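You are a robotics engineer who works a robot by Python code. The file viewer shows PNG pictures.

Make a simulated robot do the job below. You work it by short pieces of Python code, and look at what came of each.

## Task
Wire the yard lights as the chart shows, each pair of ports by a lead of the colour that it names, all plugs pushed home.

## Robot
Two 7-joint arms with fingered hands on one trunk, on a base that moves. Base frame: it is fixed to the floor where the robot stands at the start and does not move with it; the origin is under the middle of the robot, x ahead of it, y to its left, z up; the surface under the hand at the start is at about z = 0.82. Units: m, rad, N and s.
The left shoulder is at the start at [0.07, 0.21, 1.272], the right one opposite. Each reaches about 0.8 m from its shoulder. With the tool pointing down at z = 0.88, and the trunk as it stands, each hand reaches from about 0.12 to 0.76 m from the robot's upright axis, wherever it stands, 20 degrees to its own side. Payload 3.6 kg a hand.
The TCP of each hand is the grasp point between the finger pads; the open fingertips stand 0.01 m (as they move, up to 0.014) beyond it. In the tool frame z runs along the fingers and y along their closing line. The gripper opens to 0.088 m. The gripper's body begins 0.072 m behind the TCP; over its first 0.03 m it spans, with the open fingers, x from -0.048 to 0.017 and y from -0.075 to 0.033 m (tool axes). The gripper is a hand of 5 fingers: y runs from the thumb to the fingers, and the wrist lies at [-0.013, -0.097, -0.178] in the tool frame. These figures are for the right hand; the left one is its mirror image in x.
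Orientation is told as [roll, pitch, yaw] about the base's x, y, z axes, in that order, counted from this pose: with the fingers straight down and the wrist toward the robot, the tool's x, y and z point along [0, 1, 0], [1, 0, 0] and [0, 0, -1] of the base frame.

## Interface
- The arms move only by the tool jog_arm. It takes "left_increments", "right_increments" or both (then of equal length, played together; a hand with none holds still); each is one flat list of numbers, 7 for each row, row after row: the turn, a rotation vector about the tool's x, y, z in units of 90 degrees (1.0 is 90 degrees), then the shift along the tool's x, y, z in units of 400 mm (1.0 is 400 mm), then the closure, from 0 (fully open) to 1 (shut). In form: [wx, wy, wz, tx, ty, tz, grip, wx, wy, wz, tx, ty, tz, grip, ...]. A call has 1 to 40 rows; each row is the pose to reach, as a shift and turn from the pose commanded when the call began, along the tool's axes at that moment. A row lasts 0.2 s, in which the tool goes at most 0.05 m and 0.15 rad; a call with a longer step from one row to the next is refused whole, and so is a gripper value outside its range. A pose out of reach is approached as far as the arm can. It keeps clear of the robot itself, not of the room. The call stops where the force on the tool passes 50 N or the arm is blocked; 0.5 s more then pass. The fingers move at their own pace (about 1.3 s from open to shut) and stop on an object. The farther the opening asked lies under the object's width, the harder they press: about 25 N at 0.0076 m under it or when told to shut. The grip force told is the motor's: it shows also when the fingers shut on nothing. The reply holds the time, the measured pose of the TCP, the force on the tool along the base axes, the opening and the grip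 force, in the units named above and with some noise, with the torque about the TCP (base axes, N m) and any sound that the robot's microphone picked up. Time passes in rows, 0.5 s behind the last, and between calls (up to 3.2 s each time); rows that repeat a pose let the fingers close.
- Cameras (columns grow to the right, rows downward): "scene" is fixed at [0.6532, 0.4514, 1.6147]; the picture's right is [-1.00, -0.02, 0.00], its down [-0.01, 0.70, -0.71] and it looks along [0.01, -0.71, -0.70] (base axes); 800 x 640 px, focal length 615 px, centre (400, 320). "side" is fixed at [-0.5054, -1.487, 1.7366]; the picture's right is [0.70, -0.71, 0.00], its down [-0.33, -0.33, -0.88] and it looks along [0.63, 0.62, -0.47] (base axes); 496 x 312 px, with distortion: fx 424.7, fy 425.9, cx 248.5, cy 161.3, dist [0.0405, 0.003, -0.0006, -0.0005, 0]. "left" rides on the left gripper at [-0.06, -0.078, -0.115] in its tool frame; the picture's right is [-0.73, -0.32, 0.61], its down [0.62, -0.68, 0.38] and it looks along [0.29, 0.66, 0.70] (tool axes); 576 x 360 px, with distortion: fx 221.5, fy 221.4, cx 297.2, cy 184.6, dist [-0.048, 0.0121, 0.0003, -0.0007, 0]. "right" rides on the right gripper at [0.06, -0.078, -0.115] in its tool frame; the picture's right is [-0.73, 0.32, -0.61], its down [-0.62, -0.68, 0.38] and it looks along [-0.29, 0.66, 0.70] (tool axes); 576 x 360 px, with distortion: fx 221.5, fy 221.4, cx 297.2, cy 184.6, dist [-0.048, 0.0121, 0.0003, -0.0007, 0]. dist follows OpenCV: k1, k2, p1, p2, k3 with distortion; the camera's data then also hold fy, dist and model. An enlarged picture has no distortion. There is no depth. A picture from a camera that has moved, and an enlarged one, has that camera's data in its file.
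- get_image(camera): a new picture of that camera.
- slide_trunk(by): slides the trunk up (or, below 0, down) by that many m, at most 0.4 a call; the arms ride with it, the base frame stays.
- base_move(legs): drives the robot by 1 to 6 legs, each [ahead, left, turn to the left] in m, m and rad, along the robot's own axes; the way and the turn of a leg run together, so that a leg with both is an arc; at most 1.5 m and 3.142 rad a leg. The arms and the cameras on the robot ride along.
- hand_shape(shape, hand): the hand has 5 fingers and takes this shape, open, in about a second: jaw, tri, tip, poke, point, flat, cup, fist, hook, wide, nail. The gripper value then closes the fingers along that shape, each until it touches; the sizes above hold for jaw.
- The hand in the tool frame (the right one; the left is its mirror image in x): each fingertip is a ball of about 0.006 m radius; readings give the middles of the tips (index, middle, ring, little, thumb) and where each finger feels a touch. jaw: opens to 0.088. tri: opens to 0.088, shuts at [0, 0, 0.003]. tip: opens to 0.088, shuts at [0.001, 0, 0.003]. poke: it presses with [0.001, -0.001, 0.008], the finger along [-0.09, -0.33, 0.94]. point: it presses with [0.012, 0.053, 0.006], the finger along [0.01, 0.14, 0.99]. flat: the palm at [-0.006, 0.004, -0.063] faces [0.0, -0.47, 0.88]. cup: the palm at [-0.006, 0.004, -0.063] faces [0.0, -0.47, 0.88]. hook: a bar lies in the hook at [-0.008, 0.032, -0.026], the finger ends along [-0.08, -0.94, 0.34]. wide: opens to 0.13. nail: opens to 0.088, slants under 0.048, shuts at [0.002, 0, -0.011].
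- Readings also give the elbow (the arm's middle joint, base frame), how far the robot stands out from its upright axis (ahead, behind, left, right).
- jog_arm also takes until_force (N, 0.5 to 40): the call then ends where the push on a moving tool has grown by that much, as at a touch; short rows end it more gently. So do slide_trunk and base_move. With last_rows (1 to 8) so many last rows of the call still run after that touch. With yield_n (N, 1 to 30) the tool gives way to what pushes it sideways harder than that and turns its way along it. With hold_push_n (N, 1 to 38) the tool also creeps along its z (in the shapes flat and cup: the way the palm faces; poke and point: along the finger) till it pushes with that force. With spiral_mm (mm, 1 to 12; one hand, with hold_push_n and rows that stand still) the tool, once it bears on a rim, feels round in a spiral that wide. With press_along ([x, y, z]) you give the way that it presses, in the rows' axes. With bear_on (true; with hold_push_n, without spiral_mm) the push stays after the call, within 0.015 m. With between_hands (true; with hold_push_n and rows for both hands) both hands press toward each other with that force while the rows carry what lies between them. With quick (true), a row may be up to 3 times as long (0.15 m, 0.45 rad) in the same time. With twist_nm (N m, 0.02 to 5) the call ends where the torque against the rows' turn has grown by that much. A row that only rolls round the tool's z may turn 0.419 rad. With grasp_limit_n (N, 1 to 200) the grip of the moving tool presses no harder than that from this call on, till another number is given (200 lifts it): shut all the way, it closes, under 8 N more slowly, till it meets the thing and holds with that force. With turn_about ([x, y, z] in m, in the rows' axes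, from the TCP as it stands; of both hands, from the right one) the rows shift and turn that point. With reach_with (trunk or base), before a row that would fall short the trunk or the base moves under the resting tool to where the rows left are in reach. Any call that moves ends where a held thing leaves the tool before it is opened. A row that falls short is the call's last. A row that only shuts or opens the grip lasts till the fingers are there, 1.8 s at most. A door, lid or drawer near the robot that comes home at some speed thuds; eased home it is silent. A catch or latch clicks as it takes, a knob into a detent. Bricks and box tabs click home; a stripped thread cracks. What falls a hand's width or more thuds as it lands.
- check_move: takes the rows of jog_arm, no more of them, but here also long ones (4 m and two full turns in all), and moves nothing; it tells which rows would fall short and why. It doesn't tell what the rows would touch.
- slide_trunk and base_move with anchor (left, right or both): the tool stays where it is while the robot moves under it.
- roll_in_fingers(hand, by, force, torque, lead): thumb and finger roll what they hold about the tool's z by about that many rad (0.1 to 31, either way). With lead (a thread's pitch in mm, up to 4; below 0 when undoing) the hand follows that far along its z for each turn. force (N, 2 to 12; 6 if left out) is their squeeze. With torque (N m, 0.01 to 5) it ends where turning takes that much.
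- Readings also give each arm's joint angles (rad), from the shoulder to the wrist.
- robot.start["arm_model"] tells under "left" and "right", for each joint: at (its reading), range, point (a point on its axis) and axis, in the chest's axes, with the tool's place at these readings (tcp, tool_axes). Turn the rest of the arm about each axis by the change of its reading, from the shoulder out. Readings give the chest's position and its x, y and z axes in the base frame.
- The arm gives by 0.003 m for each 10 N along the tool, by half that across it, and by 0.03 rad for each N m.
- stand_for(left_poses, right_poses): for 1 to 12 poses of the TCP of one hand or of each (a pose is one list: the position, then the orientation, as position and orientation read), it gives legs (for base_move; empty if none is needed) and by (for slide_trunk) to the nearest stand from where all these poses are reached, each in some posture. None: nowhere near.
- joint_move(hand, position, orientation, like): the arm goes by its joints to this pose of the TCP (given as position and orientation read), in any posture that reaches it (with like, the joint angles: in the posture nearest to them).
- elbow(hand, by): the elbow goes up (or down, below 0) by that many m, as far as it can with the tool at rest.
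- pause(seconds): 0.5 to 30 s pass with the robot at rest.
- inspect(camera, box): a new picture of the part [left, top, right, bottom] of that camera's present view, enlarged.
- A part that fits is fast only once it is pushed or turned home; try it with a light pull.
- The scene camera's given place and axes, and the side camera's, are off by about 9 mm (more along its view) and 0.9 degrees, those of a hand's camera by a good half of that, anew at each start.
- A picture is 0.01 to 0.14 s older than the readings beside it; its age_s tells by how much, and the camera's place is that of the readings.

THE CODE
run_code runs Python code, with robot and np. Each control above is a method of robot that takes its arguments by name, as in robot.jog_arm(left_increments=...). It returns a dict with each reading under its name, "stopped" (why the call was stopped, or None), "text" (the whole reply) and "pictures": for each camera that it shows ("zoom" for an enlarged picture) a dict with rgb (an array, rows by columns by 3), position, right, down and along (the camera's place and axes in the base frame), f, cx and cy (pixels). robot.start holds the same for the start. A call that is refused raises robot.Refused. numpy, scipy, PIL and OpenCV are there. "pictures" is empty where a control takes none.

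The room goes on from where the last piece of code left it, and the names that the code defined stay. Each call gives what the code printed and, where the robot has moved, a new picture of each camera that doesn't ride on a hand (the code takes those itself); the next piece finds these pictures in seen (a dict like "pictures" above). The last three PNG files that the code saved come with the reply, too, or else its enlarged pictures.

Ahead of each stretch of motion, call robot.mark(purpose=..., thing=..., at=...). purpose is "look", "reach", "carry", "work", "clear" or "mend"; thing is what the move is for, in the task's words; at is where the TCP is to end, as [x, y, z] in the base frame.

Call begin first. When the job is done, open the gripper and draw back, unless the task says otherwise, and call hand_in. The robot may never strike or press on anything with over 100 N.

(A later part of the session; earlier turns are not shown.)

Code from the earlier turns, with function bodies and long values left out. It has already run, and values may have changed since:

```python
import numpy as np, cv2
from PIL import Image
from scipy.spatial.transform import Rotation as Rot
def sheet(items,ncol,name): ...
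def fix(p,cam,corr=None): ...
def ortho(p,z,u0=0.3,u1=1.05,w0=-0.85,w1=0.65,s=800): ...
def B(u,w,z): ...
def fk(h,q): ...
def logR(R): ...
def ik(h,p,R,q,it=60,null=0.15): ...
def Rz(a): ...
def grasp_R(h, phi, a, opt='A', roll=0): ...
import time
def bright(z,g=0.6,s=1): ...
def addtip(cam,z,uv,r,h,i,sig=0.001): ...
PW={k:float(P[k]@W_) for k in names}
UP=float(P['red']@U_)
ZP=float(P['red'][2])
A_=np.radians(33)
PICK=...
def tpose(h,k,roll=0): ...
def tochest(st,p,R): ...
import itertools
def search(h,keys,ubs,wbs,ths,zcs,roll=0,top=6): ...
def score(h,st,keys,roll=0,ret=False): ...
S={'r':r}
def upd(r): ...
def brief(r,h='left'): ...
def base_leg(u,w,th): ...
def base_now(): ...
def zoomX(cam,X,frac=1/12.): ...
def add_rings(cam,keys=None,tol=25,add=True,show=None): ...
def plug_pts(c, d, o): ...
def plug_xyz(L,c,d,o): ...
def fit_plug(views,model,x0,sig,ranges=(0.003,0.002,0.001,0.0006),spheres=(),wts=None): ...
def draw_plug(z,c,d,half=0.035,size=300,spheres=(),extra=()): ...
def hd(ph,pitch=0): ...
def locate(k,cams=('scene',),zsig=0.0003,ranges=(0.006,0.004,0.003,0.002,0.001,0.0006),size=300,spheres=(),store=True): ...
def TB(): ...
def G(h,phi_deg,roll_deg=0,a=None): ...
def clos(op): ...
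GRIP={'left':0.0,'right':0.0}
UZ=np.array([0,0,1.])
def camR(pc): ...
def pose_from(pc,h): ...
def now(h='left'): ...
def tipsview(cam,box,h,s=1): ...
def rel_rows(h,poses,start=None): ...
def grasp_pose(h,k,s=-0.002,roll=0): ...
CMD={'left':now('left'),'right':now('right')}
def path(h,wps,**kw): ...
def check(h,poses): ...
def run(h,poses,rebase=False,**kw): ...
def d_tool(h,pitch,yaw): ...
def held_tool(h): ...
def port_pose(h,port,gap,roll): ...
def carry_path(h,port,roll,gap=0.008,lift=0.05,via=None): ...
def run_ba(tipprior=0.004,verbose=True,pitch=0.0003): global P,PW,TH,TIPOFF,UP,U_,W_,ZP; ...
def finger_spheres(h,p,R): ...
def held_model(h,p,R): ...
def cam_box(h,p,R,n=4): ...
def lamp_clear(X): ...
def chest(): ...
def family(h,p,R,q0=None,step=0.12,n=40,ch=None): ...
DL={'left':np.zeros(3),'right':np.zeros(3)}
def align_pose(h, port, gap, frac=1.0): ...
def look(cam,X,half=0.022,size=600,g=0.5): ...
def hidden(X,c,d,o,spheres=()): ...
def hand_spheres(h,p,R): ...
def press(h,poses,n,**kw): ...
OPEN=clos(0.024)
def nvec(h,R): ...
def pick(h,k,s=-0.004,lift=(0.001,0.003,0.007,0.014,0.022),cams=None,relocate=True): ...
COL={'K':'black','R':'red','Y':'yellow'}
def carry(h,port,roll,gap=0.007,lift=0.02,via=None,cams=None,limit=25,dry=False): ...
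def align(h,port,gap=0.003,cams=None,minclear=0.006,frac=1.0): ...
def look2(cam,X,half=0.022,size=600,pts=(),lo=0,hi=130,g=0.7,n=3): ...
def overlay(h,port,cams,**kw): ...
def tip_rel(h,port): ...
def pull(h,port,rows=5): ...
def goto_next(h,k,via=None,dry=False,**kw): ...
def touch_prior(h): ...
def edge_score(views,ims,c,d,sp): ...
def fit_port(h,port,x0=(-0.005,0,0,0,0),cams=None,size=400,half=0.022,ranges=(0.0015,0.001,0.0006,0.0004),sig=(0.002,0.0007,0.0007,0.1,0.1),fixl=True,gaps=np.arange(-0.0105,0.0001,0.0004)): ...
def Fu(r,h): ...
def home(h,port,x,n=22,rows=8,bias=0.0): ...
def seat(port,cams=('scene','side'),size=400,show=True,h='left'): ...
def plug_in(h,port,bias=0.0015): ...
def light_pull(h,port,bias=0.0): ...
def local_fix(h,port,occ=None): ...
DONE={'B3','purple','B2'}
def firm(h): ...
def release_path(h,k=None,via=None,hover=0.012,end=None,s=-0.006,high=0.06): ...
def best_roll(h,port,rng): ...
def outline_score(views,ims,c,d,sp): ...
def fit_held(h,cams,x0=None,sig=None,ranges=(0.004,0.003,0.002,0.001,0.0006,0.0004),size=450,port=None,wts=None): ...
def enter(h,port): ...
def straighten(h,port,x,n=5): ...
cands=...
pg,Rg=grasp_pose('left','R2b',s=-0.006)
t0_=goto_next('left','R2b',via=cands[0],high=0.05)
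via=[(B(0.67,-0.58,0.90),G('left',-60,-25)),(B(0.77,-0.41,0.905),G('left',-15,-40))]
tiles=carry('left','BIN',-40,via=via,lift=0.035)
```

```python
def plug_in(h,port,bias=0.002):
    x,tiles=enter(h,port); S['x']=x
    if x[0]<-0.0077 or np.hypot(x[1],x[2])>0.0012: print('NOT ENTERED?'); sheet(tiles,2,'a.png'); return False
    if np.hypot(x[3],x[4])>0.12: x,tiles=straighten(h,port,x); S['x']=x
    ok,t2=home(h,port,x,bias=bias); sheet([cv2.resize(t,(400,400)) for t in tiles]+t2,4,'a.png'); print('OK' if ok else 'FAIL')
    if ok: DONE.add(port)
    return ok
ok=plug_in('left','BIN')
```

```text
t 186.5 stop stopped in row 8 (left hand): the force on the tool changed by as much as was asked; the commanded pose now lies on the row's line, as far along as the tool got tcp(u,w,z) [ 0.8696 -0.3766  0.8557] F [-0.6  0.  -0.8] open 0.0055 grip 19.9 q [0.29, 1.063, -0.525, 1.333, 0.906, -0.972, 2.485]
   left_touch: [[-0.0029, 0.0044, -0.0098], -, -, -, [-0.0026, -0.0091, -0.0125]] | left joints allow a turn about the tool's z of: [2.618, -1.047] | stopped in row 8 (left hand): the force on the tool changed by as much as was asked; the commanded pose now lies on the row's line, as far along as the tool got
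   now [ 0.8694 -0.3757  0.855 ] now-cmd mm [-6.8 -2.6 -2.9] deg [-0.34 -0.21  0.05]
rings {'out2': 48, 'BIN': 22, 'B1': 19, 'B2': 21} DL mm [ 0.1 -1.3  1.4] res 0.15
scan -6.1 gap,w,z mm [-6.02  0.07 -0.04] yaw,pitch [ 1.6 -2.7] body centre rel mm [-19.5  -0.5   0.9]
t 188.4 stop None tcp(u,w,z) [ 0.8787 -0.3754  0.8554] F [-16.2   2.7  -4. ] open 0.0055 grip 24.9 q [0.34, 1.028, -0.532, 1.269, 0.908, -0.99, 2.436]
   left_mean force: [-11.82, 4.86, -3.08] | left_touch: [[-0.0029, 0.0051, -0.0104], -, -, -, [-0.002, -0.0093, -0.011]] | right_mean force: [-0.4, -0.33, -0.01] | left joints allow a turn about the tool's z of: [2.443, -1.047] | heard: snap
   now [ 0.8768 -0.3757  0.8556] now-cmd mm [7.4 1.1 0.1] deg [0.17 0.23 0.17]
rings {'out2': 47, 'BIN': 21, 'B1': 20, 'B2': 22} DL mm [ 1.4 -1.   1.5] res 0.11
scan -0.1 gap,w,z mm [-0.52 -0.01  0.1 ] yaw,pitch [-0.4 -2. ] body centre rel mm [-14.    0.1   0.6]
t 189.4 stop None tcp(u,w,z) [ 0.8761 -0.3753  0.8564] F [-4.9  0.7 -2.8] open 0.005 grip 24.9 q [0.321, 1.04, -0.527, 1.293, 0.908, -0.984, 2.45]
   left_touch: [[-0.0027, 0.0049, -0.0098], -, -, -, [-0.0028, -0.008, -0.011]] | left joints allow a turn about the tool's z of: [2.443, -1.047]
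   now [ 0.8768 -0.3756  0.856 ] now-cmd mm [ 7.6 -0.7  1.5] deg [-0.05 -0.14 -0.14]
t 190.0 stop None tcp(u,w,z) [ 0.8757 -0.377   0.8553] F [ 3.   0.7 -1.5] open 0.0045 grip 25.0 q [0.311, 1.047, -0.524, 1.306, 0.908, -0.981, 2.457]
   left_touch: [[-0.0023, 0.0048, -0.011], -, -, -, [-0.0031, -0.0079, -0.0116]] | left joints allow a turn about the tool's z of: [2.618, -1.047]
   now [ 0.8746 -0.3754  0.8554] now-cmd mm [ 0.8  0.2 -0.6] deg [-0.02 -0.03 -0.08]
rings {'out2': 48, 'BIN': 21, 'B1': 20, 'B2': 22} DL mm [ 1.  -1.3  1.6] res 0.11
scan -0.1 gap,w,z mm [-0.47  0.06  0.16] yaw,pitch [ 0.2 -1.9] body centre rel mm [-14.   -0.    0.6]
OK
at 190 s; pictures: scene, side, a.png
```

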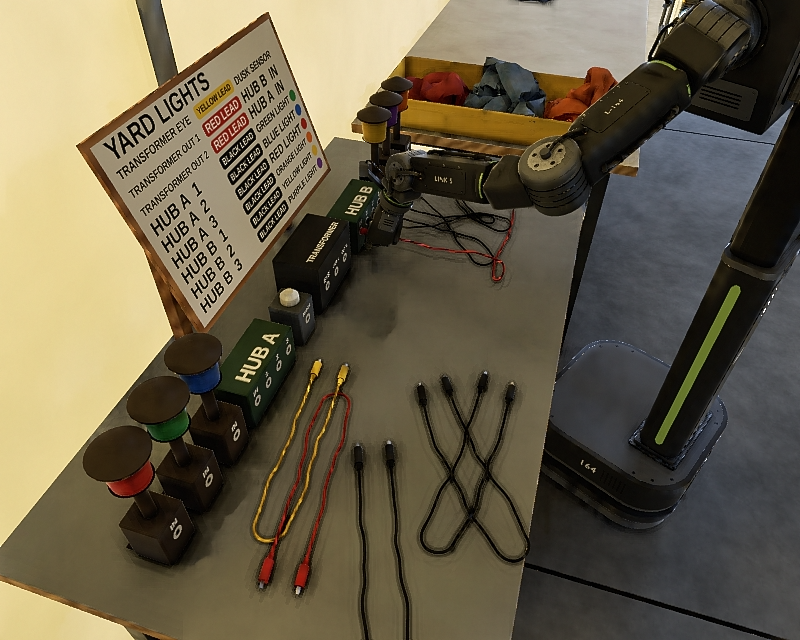

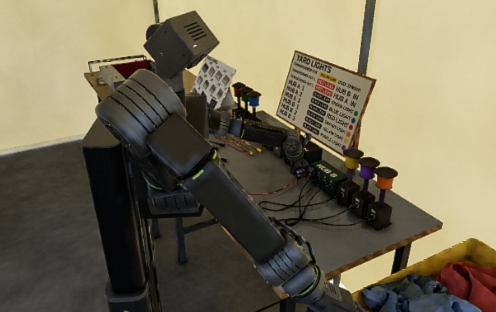

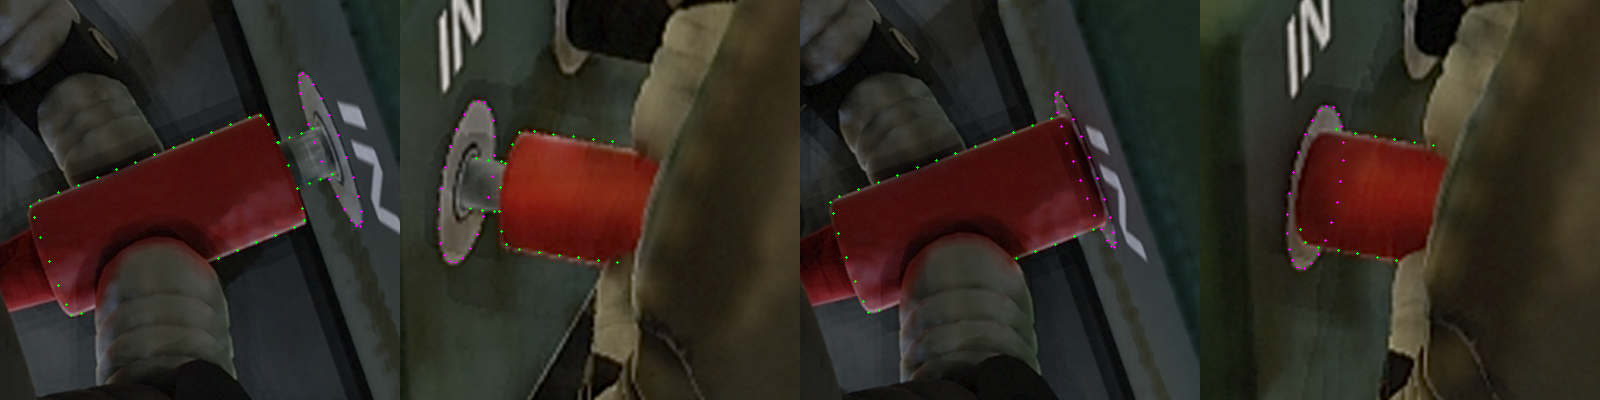

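```python
via=[(B(0.75,-0.45,0.915),G('left',-30,-35),OPEN),(B(0.64,-0.60,0.905),G('left',-70,-12),OPEN)]
t0_=goto_next('left','R2a',via=via,hover=0.03,high=0.06)
if t0_:
    Image.fromarray(bright(robot.get_image(camera='left')['pictures']['left'],0.7,2)).save('b.png'); sheet(t0_,1,'a.png')
```

```text
18 every row is in reach lamp clearance [156. 168. 180. 173. 168.] 156
t 195.6 stop None tcp(u,w,z) [ 0.6045 -0.6437  0.8494] F [-0.1 -0.1  0.3] open 0.0247 grip 0.0 q [0.003, 0.819, -0.932, 2.162, -0.351, -1.162, 2.155]
   left joints allow a turn about the tool's z of: [1.222, -0.349]
   now [ 0.6033 -0.6439  0.8515] now-cmd mm [ 1.  -1.1  3.4] deg [ 0.05  0.1  -0.  ]
R2a ('left',) [ 0.6039 -0.6436  0.8275] -67.1
at 196 s; pictures: scene, side, b.png, a.png
```

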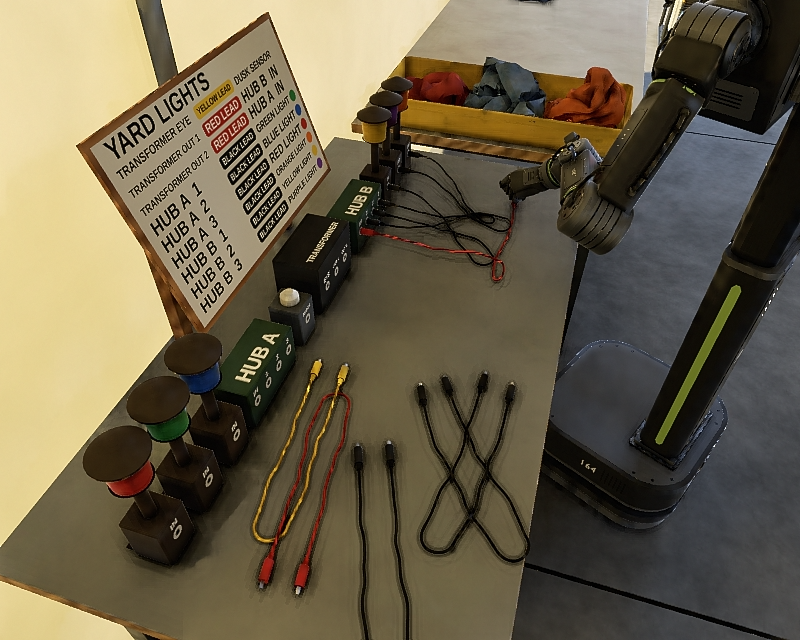

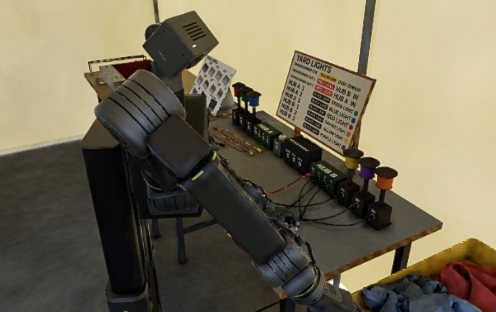

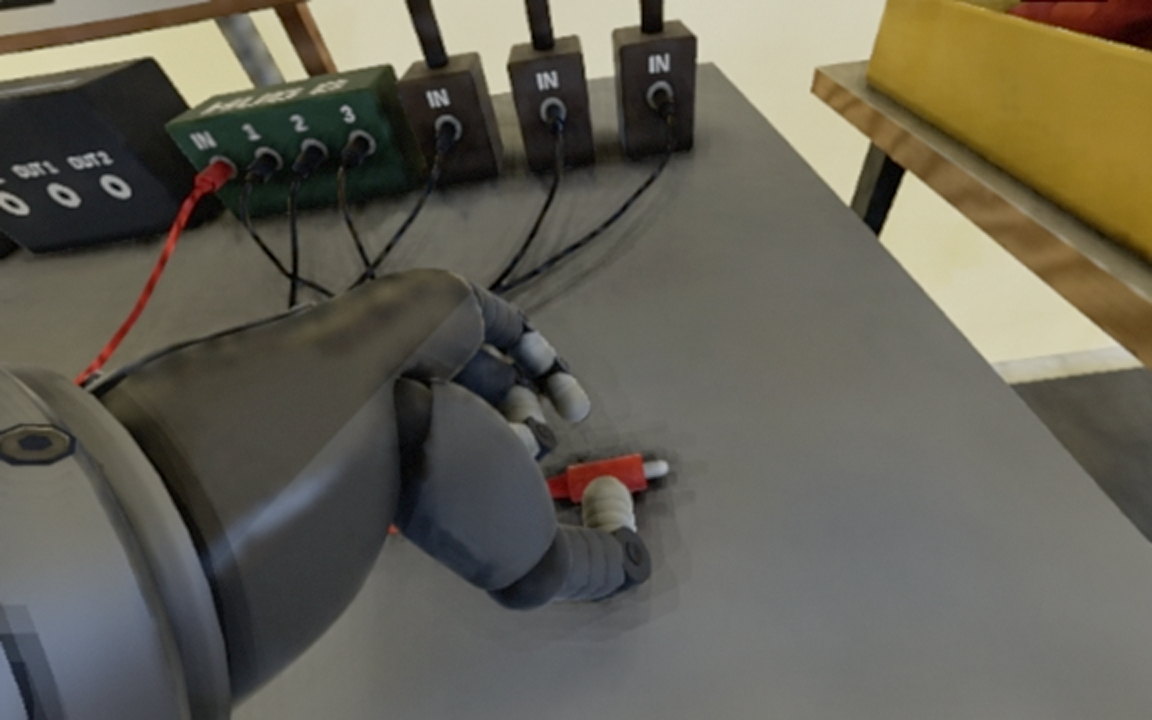

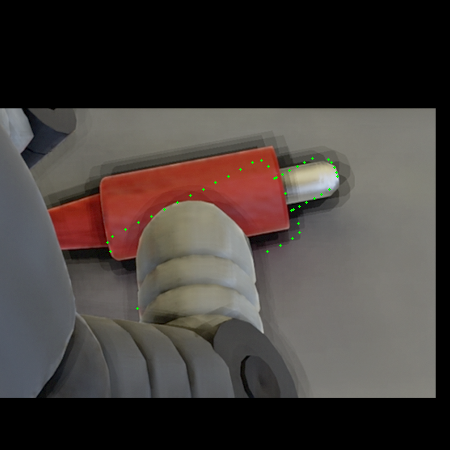

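```python
def locate(k,cams=('scene',),zsig=0.0001,ranges=None,size=400,spheres=(),store=True,span=0.008,dang=24):
    u,w,ph=PICK[k][:3]; z0=0.8275
    views=[fix(zoomX(c,B(u,w,z0),frac=1/6. if c in('left','right') else 1/12.),c) for c in cams]
    model=lambda x:(B(x[0],x[1],x[2]),hd(x[3]))
    ims=[cv2.GaussianBlur(np.sqrt(np.asarray(v['rgb']).astype(np.float32)+4),(0,0),1.0) for v in views]; res=[]
    for a in np.arange(-dang,dang+1,12):
        for off in np.arange(-span,span+1e-6,0.004):
            p_=np.radians(ph); x0=[u-off*np.sin(p_),w+off*np.cos(p_),z0,p_+np.radians(a)]
            x=fit_plug(views,model,x0,[0.006,0.006,0.00005,0.2],(0.004,0.002),spheres); res.append((outline_score(views,ims,*model(x),spheres),x))
    res.sort(key=lambda a:-a[0]); fin=[]
    for s,x in res[:3]:
        for ds in (-0.004,0,0.004):
            x1=x.copy(); x1[0]+=ds*np.cos(x[3]); x1[1]+=ds*np.sin(x[3])
            x1=fit_plug(views,model,x1,[0.005,0.005,0.00005,0.2],(0.002,0.001,0.0006),spheres); fin.append((outline_score(views,ims,*model(x1),spheres),x1))
    s,x=max(fin,key=lambda a:a[0])
    print(k,cams,x[:3].round(4),np.degrees(x[3]).round(1),'score',round(s,2))
    if store: PICK[k]=(x[0],x[1],np.degrees(x[3]),0.8275)
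    return [draw_plug(v,*model(x),size=size,spheres=spheres) for v in views]
t0=time.time(); PICK['R2a']=(0.604,-0.6436,-80,0.8275); pn,Rn=now()
sheet(locate('R2a',('left',),spheres=finger_spheres('left',pn,Rn)),1,'a.png'); print(time.time()-t0)
```

```text
R2a ('left',) [ 0.6101 -0.6424  0.8275] -86.3 score 2.1
3.2786550521850586
at 196 s; pictures: a.png
```

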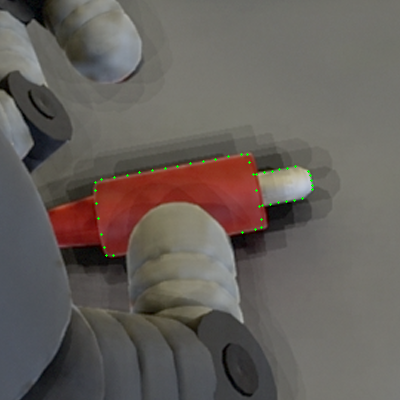

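```python
def pick(h,k,s=-0.0055,lift=(0.001,0.003,0.007,0.014,0.022),cams=None):
    pg,Rg=grasp_pose(h,k,s=s); pg[2]+=0.8288-PICK[k][3]
    pn,Rn=now(h); pc,Rc=CMD[h]; off=0.7*(pc-pn); off[2]=0
    g=GRIP[h]; zc=pc[2]-pg[2]; dzs=[z for z in (0.026,0.021,0.016,0.012,0.008,0.005,0.003) if z<zc-0.002]+[0.0015,0.0,-0.0015,-0.003,-0.004]
    ps=[]; nn=3 if zc>0.024 else 2
    for i,dz in enumerate(dzs):
        t=min(1,(i+1)/nn); q=pc+(pg+off-pc)*t; q[2]=pg[2]+dz; ps.append((q,Rc@Rot.from_rotvec(logR(Rc.T@Rg)*t).as_matrix(),g))
    robot.mark(purpose='reach',thing='plug of the '+COL[k[0]]+' lead',at=list(pg))
    r=run(h,ps,until_force=2.5)
    p,R=CMD[h]; dz=now(h)[0][2]-pg[2]; print('touch height',round(dz*1000,1))
    if dz>0.0025: print('HIGH TOUCH'); return None
    q=p-(0.0012 if r['stopped'] else 0)*UZ
    r=run(h,[(q,R,1.0)]*3,grasp_limit_n=6)
    robot.mark(purpose='carry',thing='plug of the '+COL[k[0]]+' lead',at=list(q+lift[-1]*UZ))
    r=run(h,[(q+dz*UZ,R,1.0) for dz in lift])
    if r['stopped'] or touch_prior(h) is None: print('NOT HELD?'); return None
    DL[h]=np.zeros(3)
    return fit_held(h,cams or (h,),x0=[0.0035,-0.002,0.001,0,0])
tiles=pick('left','R2a')
if tiles:
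    firm('left'); sheet(tiles,1,'b.png')
    via=[(B(0.66,-0.50,0.905),G('left',-70,-20)),(B(0.76,-0.28,0.90),G('left',-20,-35))]
    tiles=carry('left','out1',-35,via=via,lift=0.035)
    if tiles: sheet(tiles,2,'a.png')
```

```text
t 198.8 stop stopped in row 12 (left hand): the force on the tool changed by as much as was asked; the commanded pose now lies on the row's line, as far along as the tool got tcp(u,w,z) [ 0.6102 -0.6441  0.8161] F [-0.1  0.7  2.7] open 0.0246 grip 0.1 q [0.047, 0.869, -0.979, 2.026, -0.326, -0.897, 2.117]
   left_touch: [-, [0.0106, -0.0014, -0.021], -, -, -] | left joints allow a turn about the tool's z of: [5.411, -0.698] | stopped in row 12 (left hand): the force on the tool changed by as much as was asked; the commanded pose now lies on the row's line, as far along as the tool got
   now [ 0.6104 -0.6435  0.8166] now-cmd mm [ 0.5 -1.7  2.4] deg [0.21 0.23 0.24]
touch height -1.6
t 200.5 stop None tcp(u,w,z) [ 0.6101 -0.6447  0.8157] F [0.8 0.7 2.9] open 0.0112 grip 6.2 q [0.047, 0.867, -0.979, 2.025, -0.328, -0.897, 2.117]
   left_mean force: [0.64, 0.08, 2.87] | left_touch: [[-0.0006, 0.0055, -0.0077], -, -, -, [-0.0003, -0.016, -0.0079]] | right_mean force: [0.04, 0.19, -0.12] | left joints allow a turn about the tool's z of: [5.411, -0.698]
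   now [ 0.6094 -0.6436  0.817 ] now-cmd mm [-1.  -0.1  1.6] deg [ 0.06 -0.01 -0.04]
t 202.2 stop None tcp(u,w,z) [ 0.6107 -0.6427  0.8369] F [ 0.3 -0.2 -0.6] open 0.007 grip 3.1 q [0.049, 0.902, -0.963, 2.103, -0.284, -0.944, 2.091]
   left_touch: [[-0.0034, 0.0032, -0.0099], -, -, -, [-0.0027, -0.0094, -0.0117]] | left joints allow a turn about the tool's z of: [5.585, -0.698]
   now [ 0.6093 -0.6422  0.837 ] now-cmd mm [-1.   1.3 -0.4] deg [ 0.04  0.01 -0.03]
touch prior [-3.1  1.2 -7.1]
held s,y,n mm [ 3.4 -2.9  2.3] pitch,yaw [-1.3  2. ] tip [ 0.609  -0.6655  0.8493] dir [ 0.103 -0.995  0.017]
20 every row is in reach lamp clearance 232
t 206.9 stop None tcp(u,w,z) [ 0.8592 -0.2383  0.8526] F [-0.8 -0.3  0. ] open 0.0045 grip 10.8 q [0.209, 1.239, -0.6, 1.117, 1.194, -0.754, 2.187]
   left_touch: [[-0.0033, 0.0025, -0.0101], -, -, -, [-0.0021, -0.0101, -0.0108]] | left joints allow a turn about the tool's z of: [1.92, -0.698]
   now [ 0.8592 -0.2376  0.8535] now-cmd mm [ 0.7 -1.6 -0.8] deg [ 0.01 -0.23 -0.37]
[-0.0031, 0.0064, -0.0098] [-0.003, -0.0138, -0.012]
rings {'eye': 48, 'out1': 48, 'out2': 48} DL mm [ 0.3 -0.9  0. ] res 0.12
touch prior [-3.8  0.8 -6.3]
starts [(3.19, -6), (4.04, 1), (4.09, 1), (3.98, 2), (3.81, 4)]
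held s,y,n mm [ 3.9 -3.4  2.9] pitch,yaw [-6.   1.3] tip ('rel mm', array([-6.1, -0.8, -0.9])) dir [ 0.998  0.056 -0.007]
at 207 s; pictures: scene, side, b.png, a.png
```

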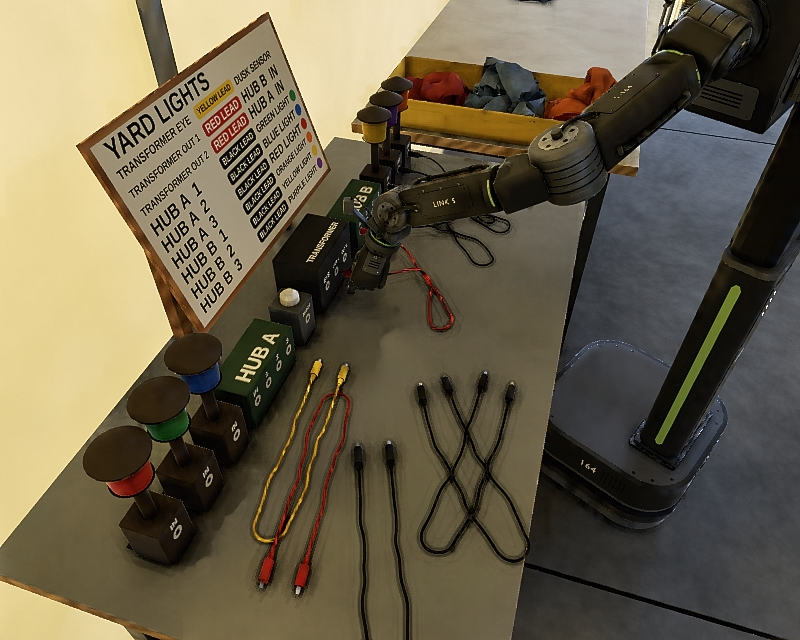

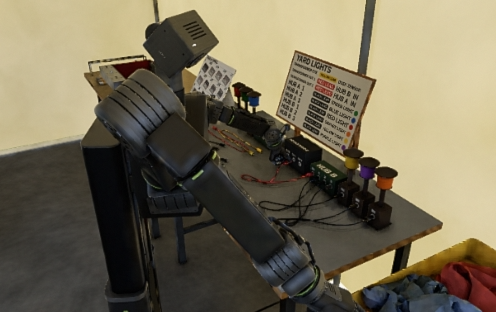

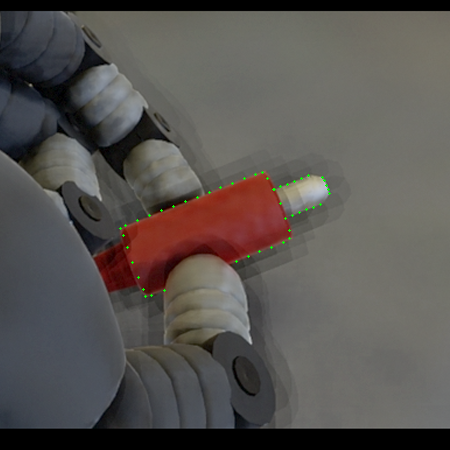

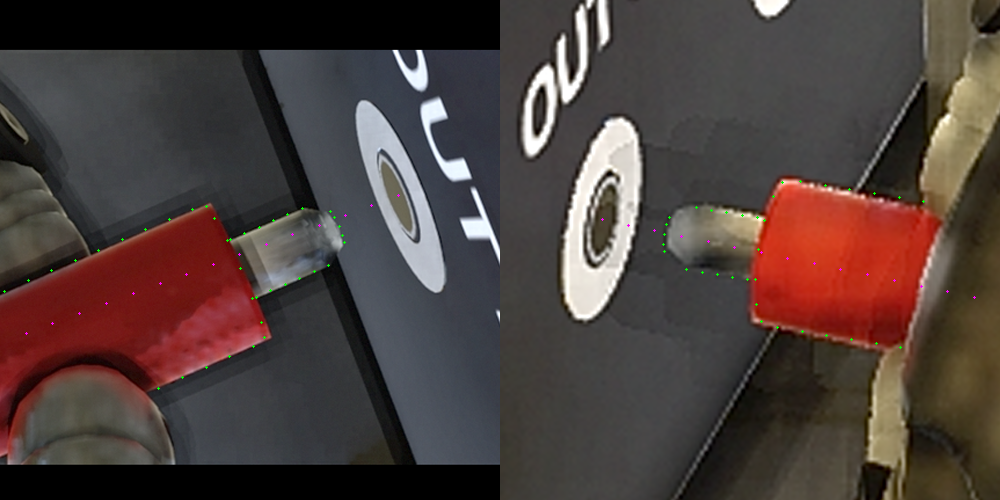

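```python
ok=plug_in('left','out1')
tiles=[]
for k in ('Y1','Y2','R1a','R1b','K1a','K1b','K2a','K2b','K3a','K3b'): tiles+=locate(k,('scene',),size=280,span=0.004,dang=12)
sheet(tiles,5,'b.png')
Image.fromarray(ortho(fix(robot.get_image(camera='scene')['pictures']['scene'],'scene'),0.825,u0=0.42,u1=0.95,w0=-0.45,w1=0.45,s=1300)).save('c.png')
```

```text
t 209.1 stop stopped in row 8 (left hand): the force on the tool changed by as much as was asked; the commanded pose now lies on the row's line, as far along as the tool got tcp(u,w,z) [ 0.8693 -0.2345  0.8546] F [-1.   2.  -1.9] open 0.0046 grip 22.5 q [0.262, 1.206, -0.595, 1.056, 1.196, -0.782, 2.128]
   left_touch: [[-0.0027, 0.0025, -0.0098], -, -, -, [-0.0018, -0.0096, -0.0115]] | left joints allow a turn about the tool's z of: [1.92, -0.698] | stopped in row 8 (left hand): the force on the tool changed by as much as was asked; the commanded pose now lies on the row's line, as far along as the tool got
   now [ 0.8691 -0.2368  0.8535] now-cmd mm [-4.8 -2.5 -2.5] deg [-0.16 -0.1  -0.38]
rings {'eye': 48, 'out1': 22, 'out2': 48} DL mm [0.8 0.7 1.9] res 0.12
scan -6.1 gap,w,z mm [-5.88  0.03 -0.16] yaw,pitch [-0.2 -1.7] body centre rel mm [-19.4   0.1   0.4]
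t 211.1 stop None tcp(u,w,z) [ 0.8795 -0.2361  0.8546] F [-15.8   0.3  -3.9] open 0.0045 grip 25.3 q [0.328, 1.159, -0.595, 0.979, 1.182, -0.813, 2.073]
   left_mean force: [-11.93, 5.08, -3.66] | left_touch: [[-0.0032, 0.0031, -0.0102], -, -, -, [0.0004, -0.009, -0.0119]] | right_mean force: [0.1, -0.11, -0.19] | left joints allow a turn about the tool's z of: [1.745, -0.524] | heard: snap
   now [ 0.878  -0.2358  0.8551] now-cmd mm [8.9 2.7 0.8] deg [0.1  0.07 0.23]
rings {'eye': 48, 'out1': 21, 'out2': 48} DL mm [ 0.4 -0.3  0.9] res 0.08
scan -0.1 gap,w,z mm [-0.49  0.07  0.27] yaw,pitch [-0.   0.2] body centre rel mm [-14.    0.1   0.2]
t 212.0 stop None tcp(u,w,z) [ 0.877  -0.2368  0.8534] F [-2.3  2.2 -1.2] open 0.0045 grip 25.5 q [0.297, 1.178, -0.592, 1.014, 1.185, -0.798, 2.098]
   left_touch: [[-0.0027, 0.003, -0.01], -, -, -, [-0.0025, -0.0094, -0.0127]] | left joints allow a turn about the tool's z of: [1.745, -0.524]
   now [ 0.8764 -0.236   0.8533] now-cmd mm [ 5.9 -0.2 -0.6] deg [-0.01 -0.22 -0.14]
t 212.9 stop None tcp(u,w,z) [ 0.8777 -0.2367  0.8539] F [ 1.3  1.2 -1. ] open 0.0045 grip 25.2 q [0.291, 1.182, -0.592, 1.021, 1.185, -0.796, 2.101]
   left_touch: [[-0.0035, 0.0034, -0.0101], -, -, -, [-0.003, -0.009, -0.0122]] | left joints allow a turn about the tool's z of: [1.745, -0.524]
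   now [ 0.8755 -0.2361  0.855 ] now-cmd mm [ 1.1 -0.1  1.7] deg [ 0.03 -0.05 -0.22]
rings {'eye': 48, 'out1': 22, 'out2': 48} DL mm [ 0.2 -1.   0.3] res 0.26
scan -0.1 gap,w,z mm [-0.55 -0.03  0.22] yaw,pitch [ 1.8 -0.5] body centre rel mm [-14.   -0.5   0.3]
OK
Y1 ('scene',) [ 0.8459 -0.017   0.8275] -84.1 score 2.25
Y2 ('scene',) [ 0.798  -0.0218  0.8275] -84.4 score 2.2
R1a ('scene',) [0.7707 0.3265 0.8275] 98.6 score 2.09
R1b ('scene',) [0.7231 0.3198 0.8275] 98.4 score 2.11
K1a ('scene',) [0.7162 0.1252 0.8275] -66.7 score 1.68
K1b ('scene',) [0.6722 0.107  0.8275] -68.3 score 1.69
K2a ('scene',) [ 0.6575 -0.0198  0.8275] -66.6 score 1.78
K2b ('scene',) [ 0.6205 -0.0434  0.8275] -58.0 score 1.46
K3a ('scene',) [ 0.5663 -0.0764  0.8275] -90.3 score 1.97
K3b ('scene',) [ 0.5177 -0.0667  0.8275] -89.1 score 1.99
at 213 s; pictures: scene, side, a.png, b.png, c.png
```

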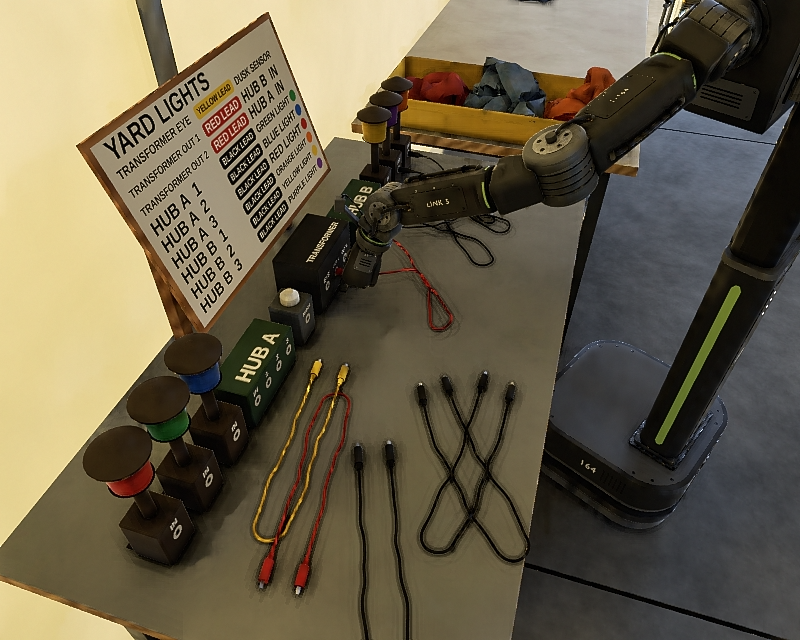

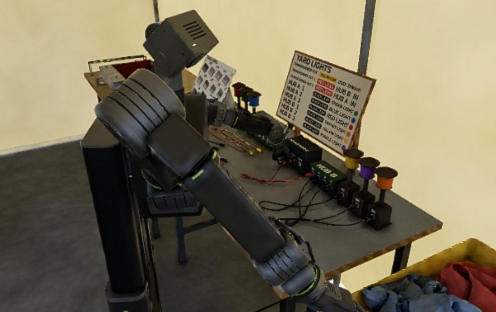

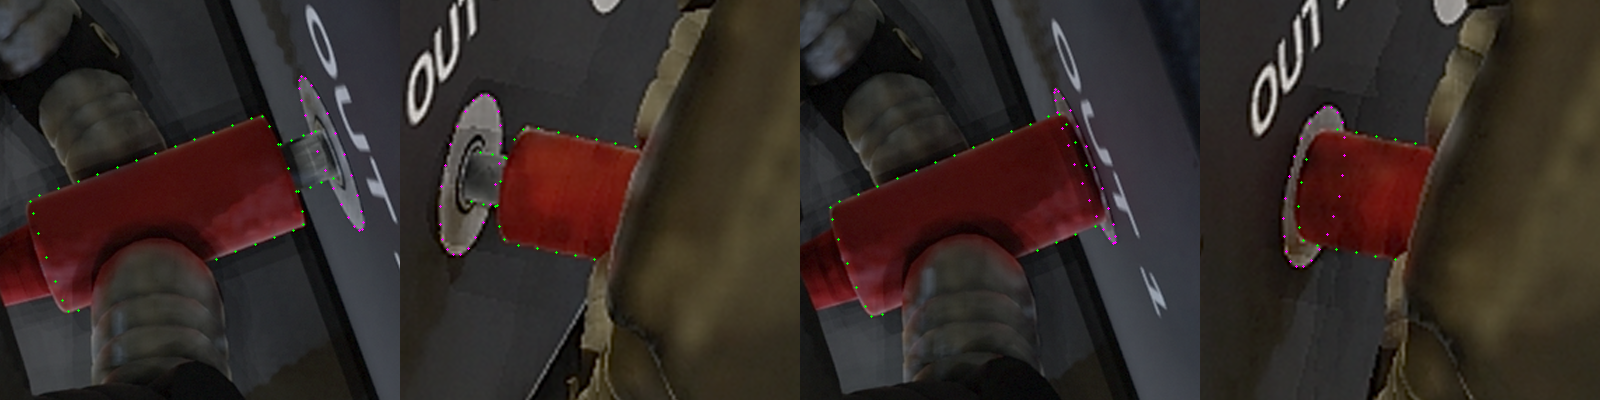

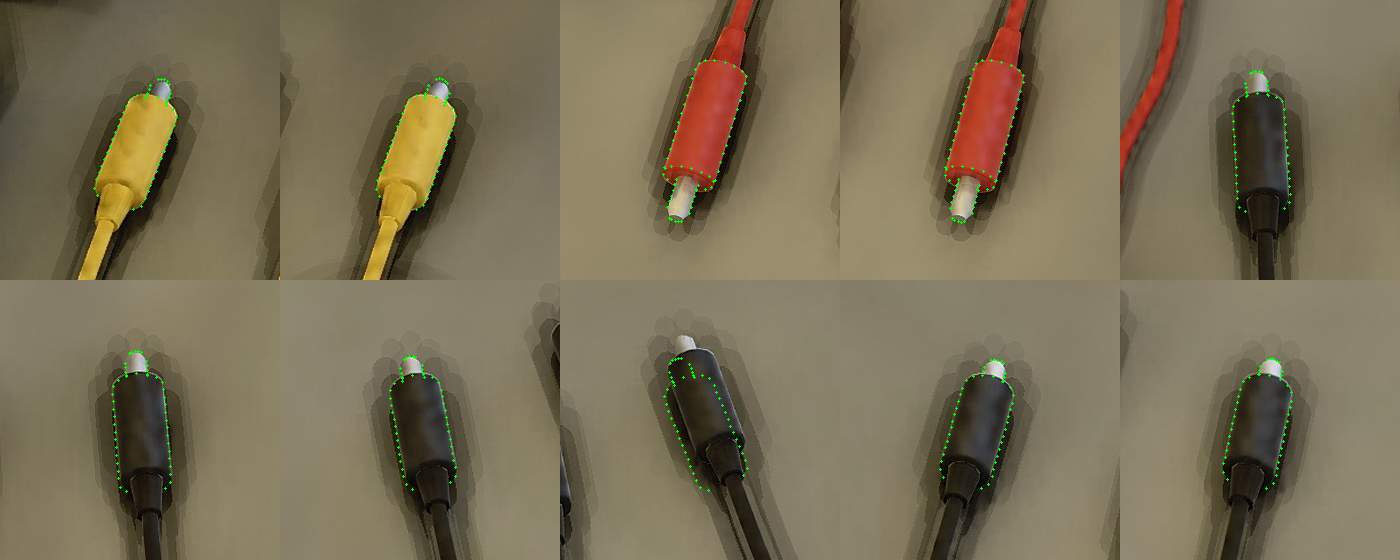

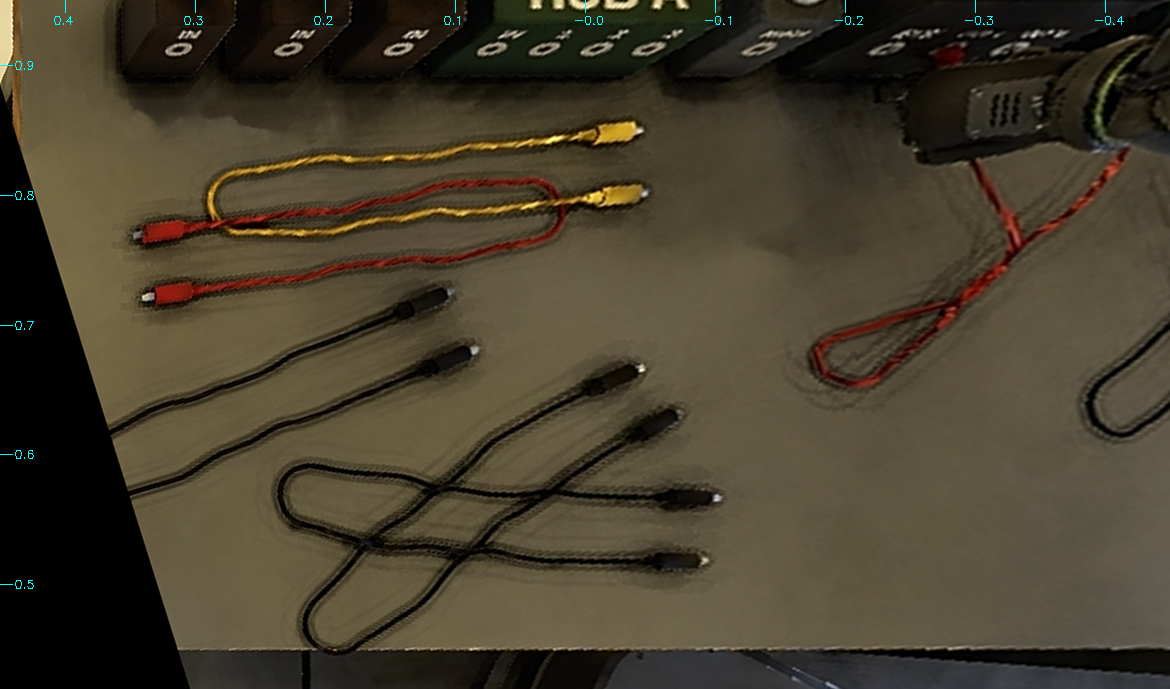

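```python
PICK['K2b']=(0.6225,-0.0515,-60,0.8275); locate('K2b',('scene',),span=0.004,dang=12)
PICK['K2a']=(0.659,-0.022,-62,0.8275); locate('K2a',('scene',),span=0.004,dang=12)
def tp2(h,k,roll=0):
    if k in PICK:
        u,w,ph=PICK[k][:3]; return np.array([u,w,0.82]),grasp_R(h,np.radians(ph),A_)
    return np.array([UP-0.012,PW[k],ZP-0.01]),grasp_R(h,0,np.radians(29),roll=np.radians(roll))
def margin(h,st,k,roll=0,branch=None):
    p,R=tochest(st,*tp2(h,k,roll)); best=(-9,None)
    for q0 in ([0.3,0.9,-0.6,1.3,0.6,-1.0,2.5],[0.1,0.3,0.3,1.4,-0.3,-1.0,1.7],[1.2,0.8,-1.9,1.3,-2.2,0.9,0.2],[1.0,1.2,-2.0,1.5,0,0.9,1.3]):
        q,err,mg,el=ik(h,p,R,q0,it=30)
        if branch and np.sign(q[5])!=branch: continue
        sc=min(mg,(q[3]-0.5)*0.6,q[1]+0.15) if err<1e-3 else -err*10
        if sc>best[0]: best=(sc,q)
        if sc>0.35: break
    return best
def search2(h,items,ubs,wbs,ths,zcs,top=6,branch=None):
    res=[]
    for st in itertools.product(ubs,wbs,ths,zcs):
        o={}
        for k,rolls in items:
            o[k]=max((margin(h,st,k,ro,branch)[0],ro) for ro in rolls)
            if o[k][0]<-0.1: break
        res.append((min(v[0] for v in o.values()),st,o))
    res.sort(key=lambda x:-x[0])
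    for m,st,o in res[:top]: print(round(m,2),st,{k:(round(float(v[0]),2),v[1]) for k,v in o.items()})
t0=time.time()
items=[('A3',[15]),('red',[0,-20]),('A1',[15]),('K3b',[0]),('K1a',[0]),('K2b',[0]),('blue',[0,-20])]
search2('left',items,[0.19,0.25,0.3],[-0.35,-0.28,-0.2,-0.12],[-10,-25,-40],[1.27,1.2],branch=-1); print(time.time()-t0)
search2('left',[('eye',[-35]),('dusk',[-35]),('Y1',[0]),('Y2',[0])],[0.19,0.25],[-0.35,-0.28,-0.2,-0.12],[-10,-25],[1.27],branch=-1,top=8)
```

```text
K2b ('scene',) [ 0.6223 -0.0513  0.8275] -60.6 score 1.56
K2a ('scene',) [ 0.6574 -0.0199  0.8275] -65.7 score 1.8
0.1 (0.19, -0.12, -40, 1.27) {'A3': (0.1, 15), 'red': (0.38, 0), 'A1': (0.16, 15), 'K3b': (0.27, 0), 'K1a': (0.4, 0), 'K2b': (0.32, 0), 'blue': (0.23, 0)}
0.07 (0.19, -0.2, -25, 1.27) {'A3': (0.07, 15), 'red': (0.14, 0), 'A1': (0.22, 15), 'K3b': (0.33, 0), 'K1a': (0.45, 0), 'K2b': (0.39, 0), 'blue': (0.34, -20)}
0.06 (0.19, -0.2, -25, 1.2) {'A3': (0.07, 15), 'red': (0.31, 0), 'A1': (0.06, 15), 'K3b': (0.08, 0), 'K1a': (0.55, 0), 'K2b': (0.15, 0), 'blue': (0.29, -20)}
0.0 (0.25, -0.28, -10, 1.27) {'A3': (0.02, 15), 'red': (0.0, 0), 'A1': (0.19, 15), 'K3b': (0.1, 0), 'K1a': (0.61, 0), 'K2b': (0.4, 0), 'blue': (0.38, -20)}
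-0.01 (0.19, -0.28, -25, 1.2) {'A3': (0.07, 15), 'red': (-0.01, 0), 'A1': (0.16, 15), 'K3b': (0.13, 0), 'K1a': (0.51, 0), 'K2b': (0.22, 0), 'blue': (0.4, -20)}
-0.02 (0.19, -0.2, -10, 1.27) {'A3': (0.07, 15), 'red': (-0.02, 0), 'A1': (0.18, 15), 'K3b': (0.36, 0), 'K1a': (0.64, 0), 'K2b': (0.47, 0), 'blue': (0.26, -20)}
13.131781339645386
0.13 (0.19, -0.35, -25, 1.27) {'eye': (0.13, -35), 'dusk': (0.29, -35), 'Y1': (0.21, 0), 'Y2': (0.38, 0)}
0.13 (0.19, -0.2, -10, 1.27) {'eye': (0.15, -35), 'dusk': (0.13, -35), 'Y1': (0.33, 0), 'Y2': (0.49, 0)}
0.13 (0.19, -0.28, -10, 1.27) {'eye': (0.13, -35), 'dusk': (0.21, -35), 'Y1': (0.23, 0), 'Y2': (0.42, 0)}
0.05 (0.25, -0.35, -10, 1.27) {'eye': (0.05, -35), 'dusk': (0.21, -35), 'Y1': (0.34, 0), 'Y2': (0.48, 0)}
0.05 (0.19, -0.35, -10, 1.27) {'eye': (0.18, -35), 'dusk': (0.33, -35), 'Y1': (0.05, 0), 'Y2': (0.3, 0)}
0.04 (0.19, -0.28, -25, 1.27) {'eye': (0.04, -35), 'dusk': (0.17, -35), 'Y1': (0.36, 0), 'Y2': (0.51, 0)}
0.01 (0.19, -0.2, -25, 1.27) {'eye': (0.01, -35), 'dusk': (0.06, -35), 'Y1': (0.46, 0), 'Y2': (0.59, 0)}
0.0 (0.19, -0.12, -25, 1.27) {'eye': (0.08, -35), 'dusk': (0.0, -35), 'Y1': (0.51, 0), 'Y2': (0.63, 0)}
at 213 s; pictures: 1623_zoom.png, 1625_zoom.png
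```

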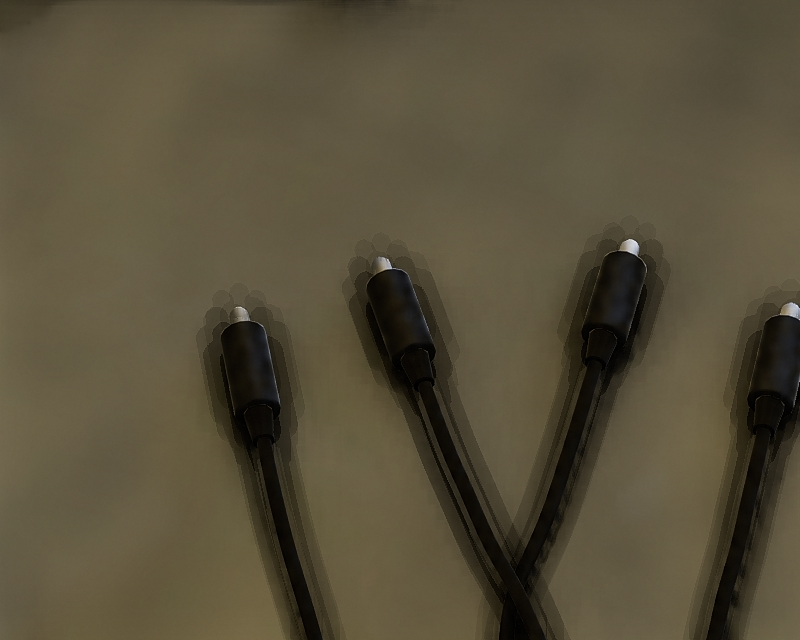

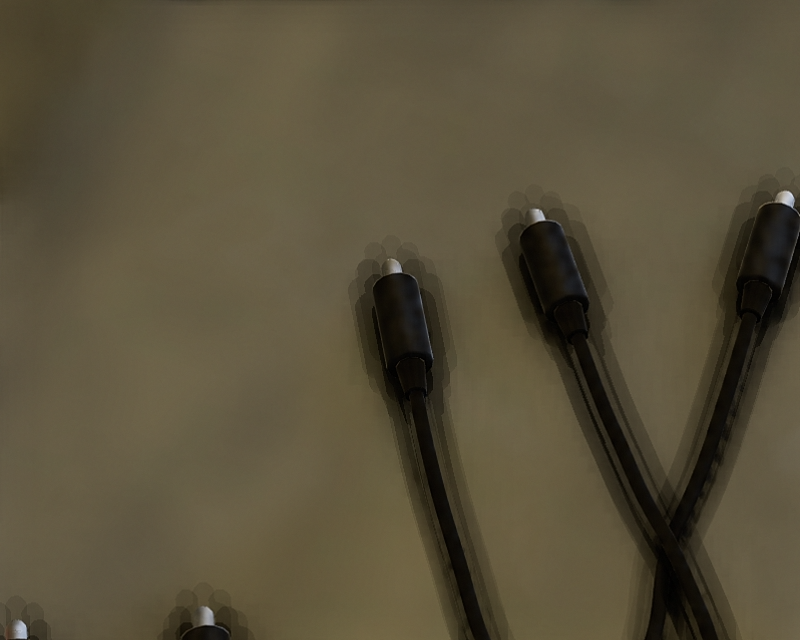

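```python
print(S['r']['right_joint angles'])
pp,RR_=fk('right',np.array([0.3,0.9,-0.6,1.3,0.6,-1.0,2.5]))[:2]; print(pp); print(fk('left',np.array([0.3,0.9,-0.6,1.3,0.6,-1.0,2.5]))[0])
search2('right',[('out2',[35]),('AIN',[35]),('R1a',[0]),('R1b',[0])],[0.19,0.25],[-0.05,0.03,0.1,0.17],[0,12,25],[1.27],top=8)
search2('right',[('out2',[35]),('AIN',[35]),('R1a',[0]),('R1b',[0])],[0.19,0.25],[-0.05,0.03,0.1,0.17],[-25,-10],[1.27],top=4)
search2('right',[('K1a',[0]),('K2b',[0]),('K3b',[0]),('A3',[35]),('A1',[35])],[0.15,0.22],[0.0,0.1,0.2],[-25,0,25],[1.27,1.37],top=4)
```

```text
[0.129, 2.52, -0.857, 2.253, 0.37, 0.112, 1.766]
[ 0.50703361 -0.46485555 -0.4774266 ]
[ 0.50709754  0.46637346 -0.47851817]
0.37 (0.25, 0.17, 25, 1.27) {'out2': (0.38, 35), 'AIN': (0.37, 35), 'R1a': (0.63, 0), 'R1b': (0.62, 0)}
0.34 (0.25, 0.1, 25, 1.27) {'out2': (0.52, 35), 'AIN': (0.34, 35), 'R1a': (0.48, 0), 'R1b': (0.49, 0)}
0.32 (0.19, 0.1, 25, 1.27) {'out2': (0.32, 35), 'AIN': (0.42, 35), 'R1a': (0.37, 0), 'R1b': (0.49, 0)}
0.31 (0.25, 0.17, 12, 1.27) {'out2': (0.31, 35), 'AIN': (0.4, 35), 'R1a': (0.44, 0), 'R1b': (0.48, 0)}
0.27 (0.25, 0.03, 25, 1.27) {'out2': (0.61, 35), 'AIN': (0.33, 35), 'R1a': (0.27, 0), 'R1b': (0.3, 0)}
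0.22 (0.25, 0.1, 12, 1.27) {'out2': (0.41, 35), 'AIN': (0.38, 35), 'R1a': (0.22, 0), 'R1b': (0.28, 0)}
0.17 (0.25, 0.17, 0, 1.27) {'out2': (0.17, 35), 'AIN': (0.37, 35), 'R1a': (0.19, 0), 'R1b': (0.28, 0)}
0.16 (0.19, 0.03, 25, 1.27) {'out2': (0.4, 35), 'AIN': (0.32, 35), 'R1a': (0.16, 0), 'R1b': (0.29, 0)}
-0.12 (0.25, 0.03, -25, 1.27) {'out2': (-0.12, 35)}
-0.13 (0.25, 0.1, -10, 1.27) {'out2': (0.15, 35), 'AIN': (-0.13, 35)}
-0.17 (0.19, 0.03, -10, 1.27) {'out2': (-0.17, 35)}
-0.18 (0.25, 0.17, -10, 1.27) {'out2': (-0.18, 35)}
-0.22 (0.22, 0.2, 25, 1.27) {'K1a': (-0.22, 0)}
-0.63 (0.22, 0.2, 25, 1.37) {'K1a': (-0.63, 0)}
-0.64 (0.15, 0.2, 25, 1.37) {'K1a': (-0.64, 0)}
-0.74 (0.22, 0.1, 25, 1.37) {'K1a': (-0.74, 0)}
at 213 s; pictures: none, as the robot has not moved
```

```python
pn,Rn=now(); pn=pn+DL['left']; X=pn+Rn@np.array([-0.004,0.022,-0.02])
za=fix(zoomX('left',X,frac=1/8.),'left'); za['position']=za['position']+DL['left']; zb=fix(zoomX('scene',X),'scene'); zc=fix(zoomX('side',X),'side')
Image.fromarray(bright(za,0.45,2)).save('a.png'); Image.fromarray(bright(zb,0.5,1.5)).save('b.png'); Image.fromarray(bright(zc,0.5,2)).save('c.png')
print(S['r']['left_fingertips'])
```

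```text
[[-0.0031, 0.0064, -0.0098], [0.0066, -0.002, -0.0494], [0.0215, -0.0024, -0.0554], [0.031, -0.0046, -0.0595], [-0.0031, -0.0127, -0.0118]]
at 213 s; pictures: a.png, b.png, c.png
```

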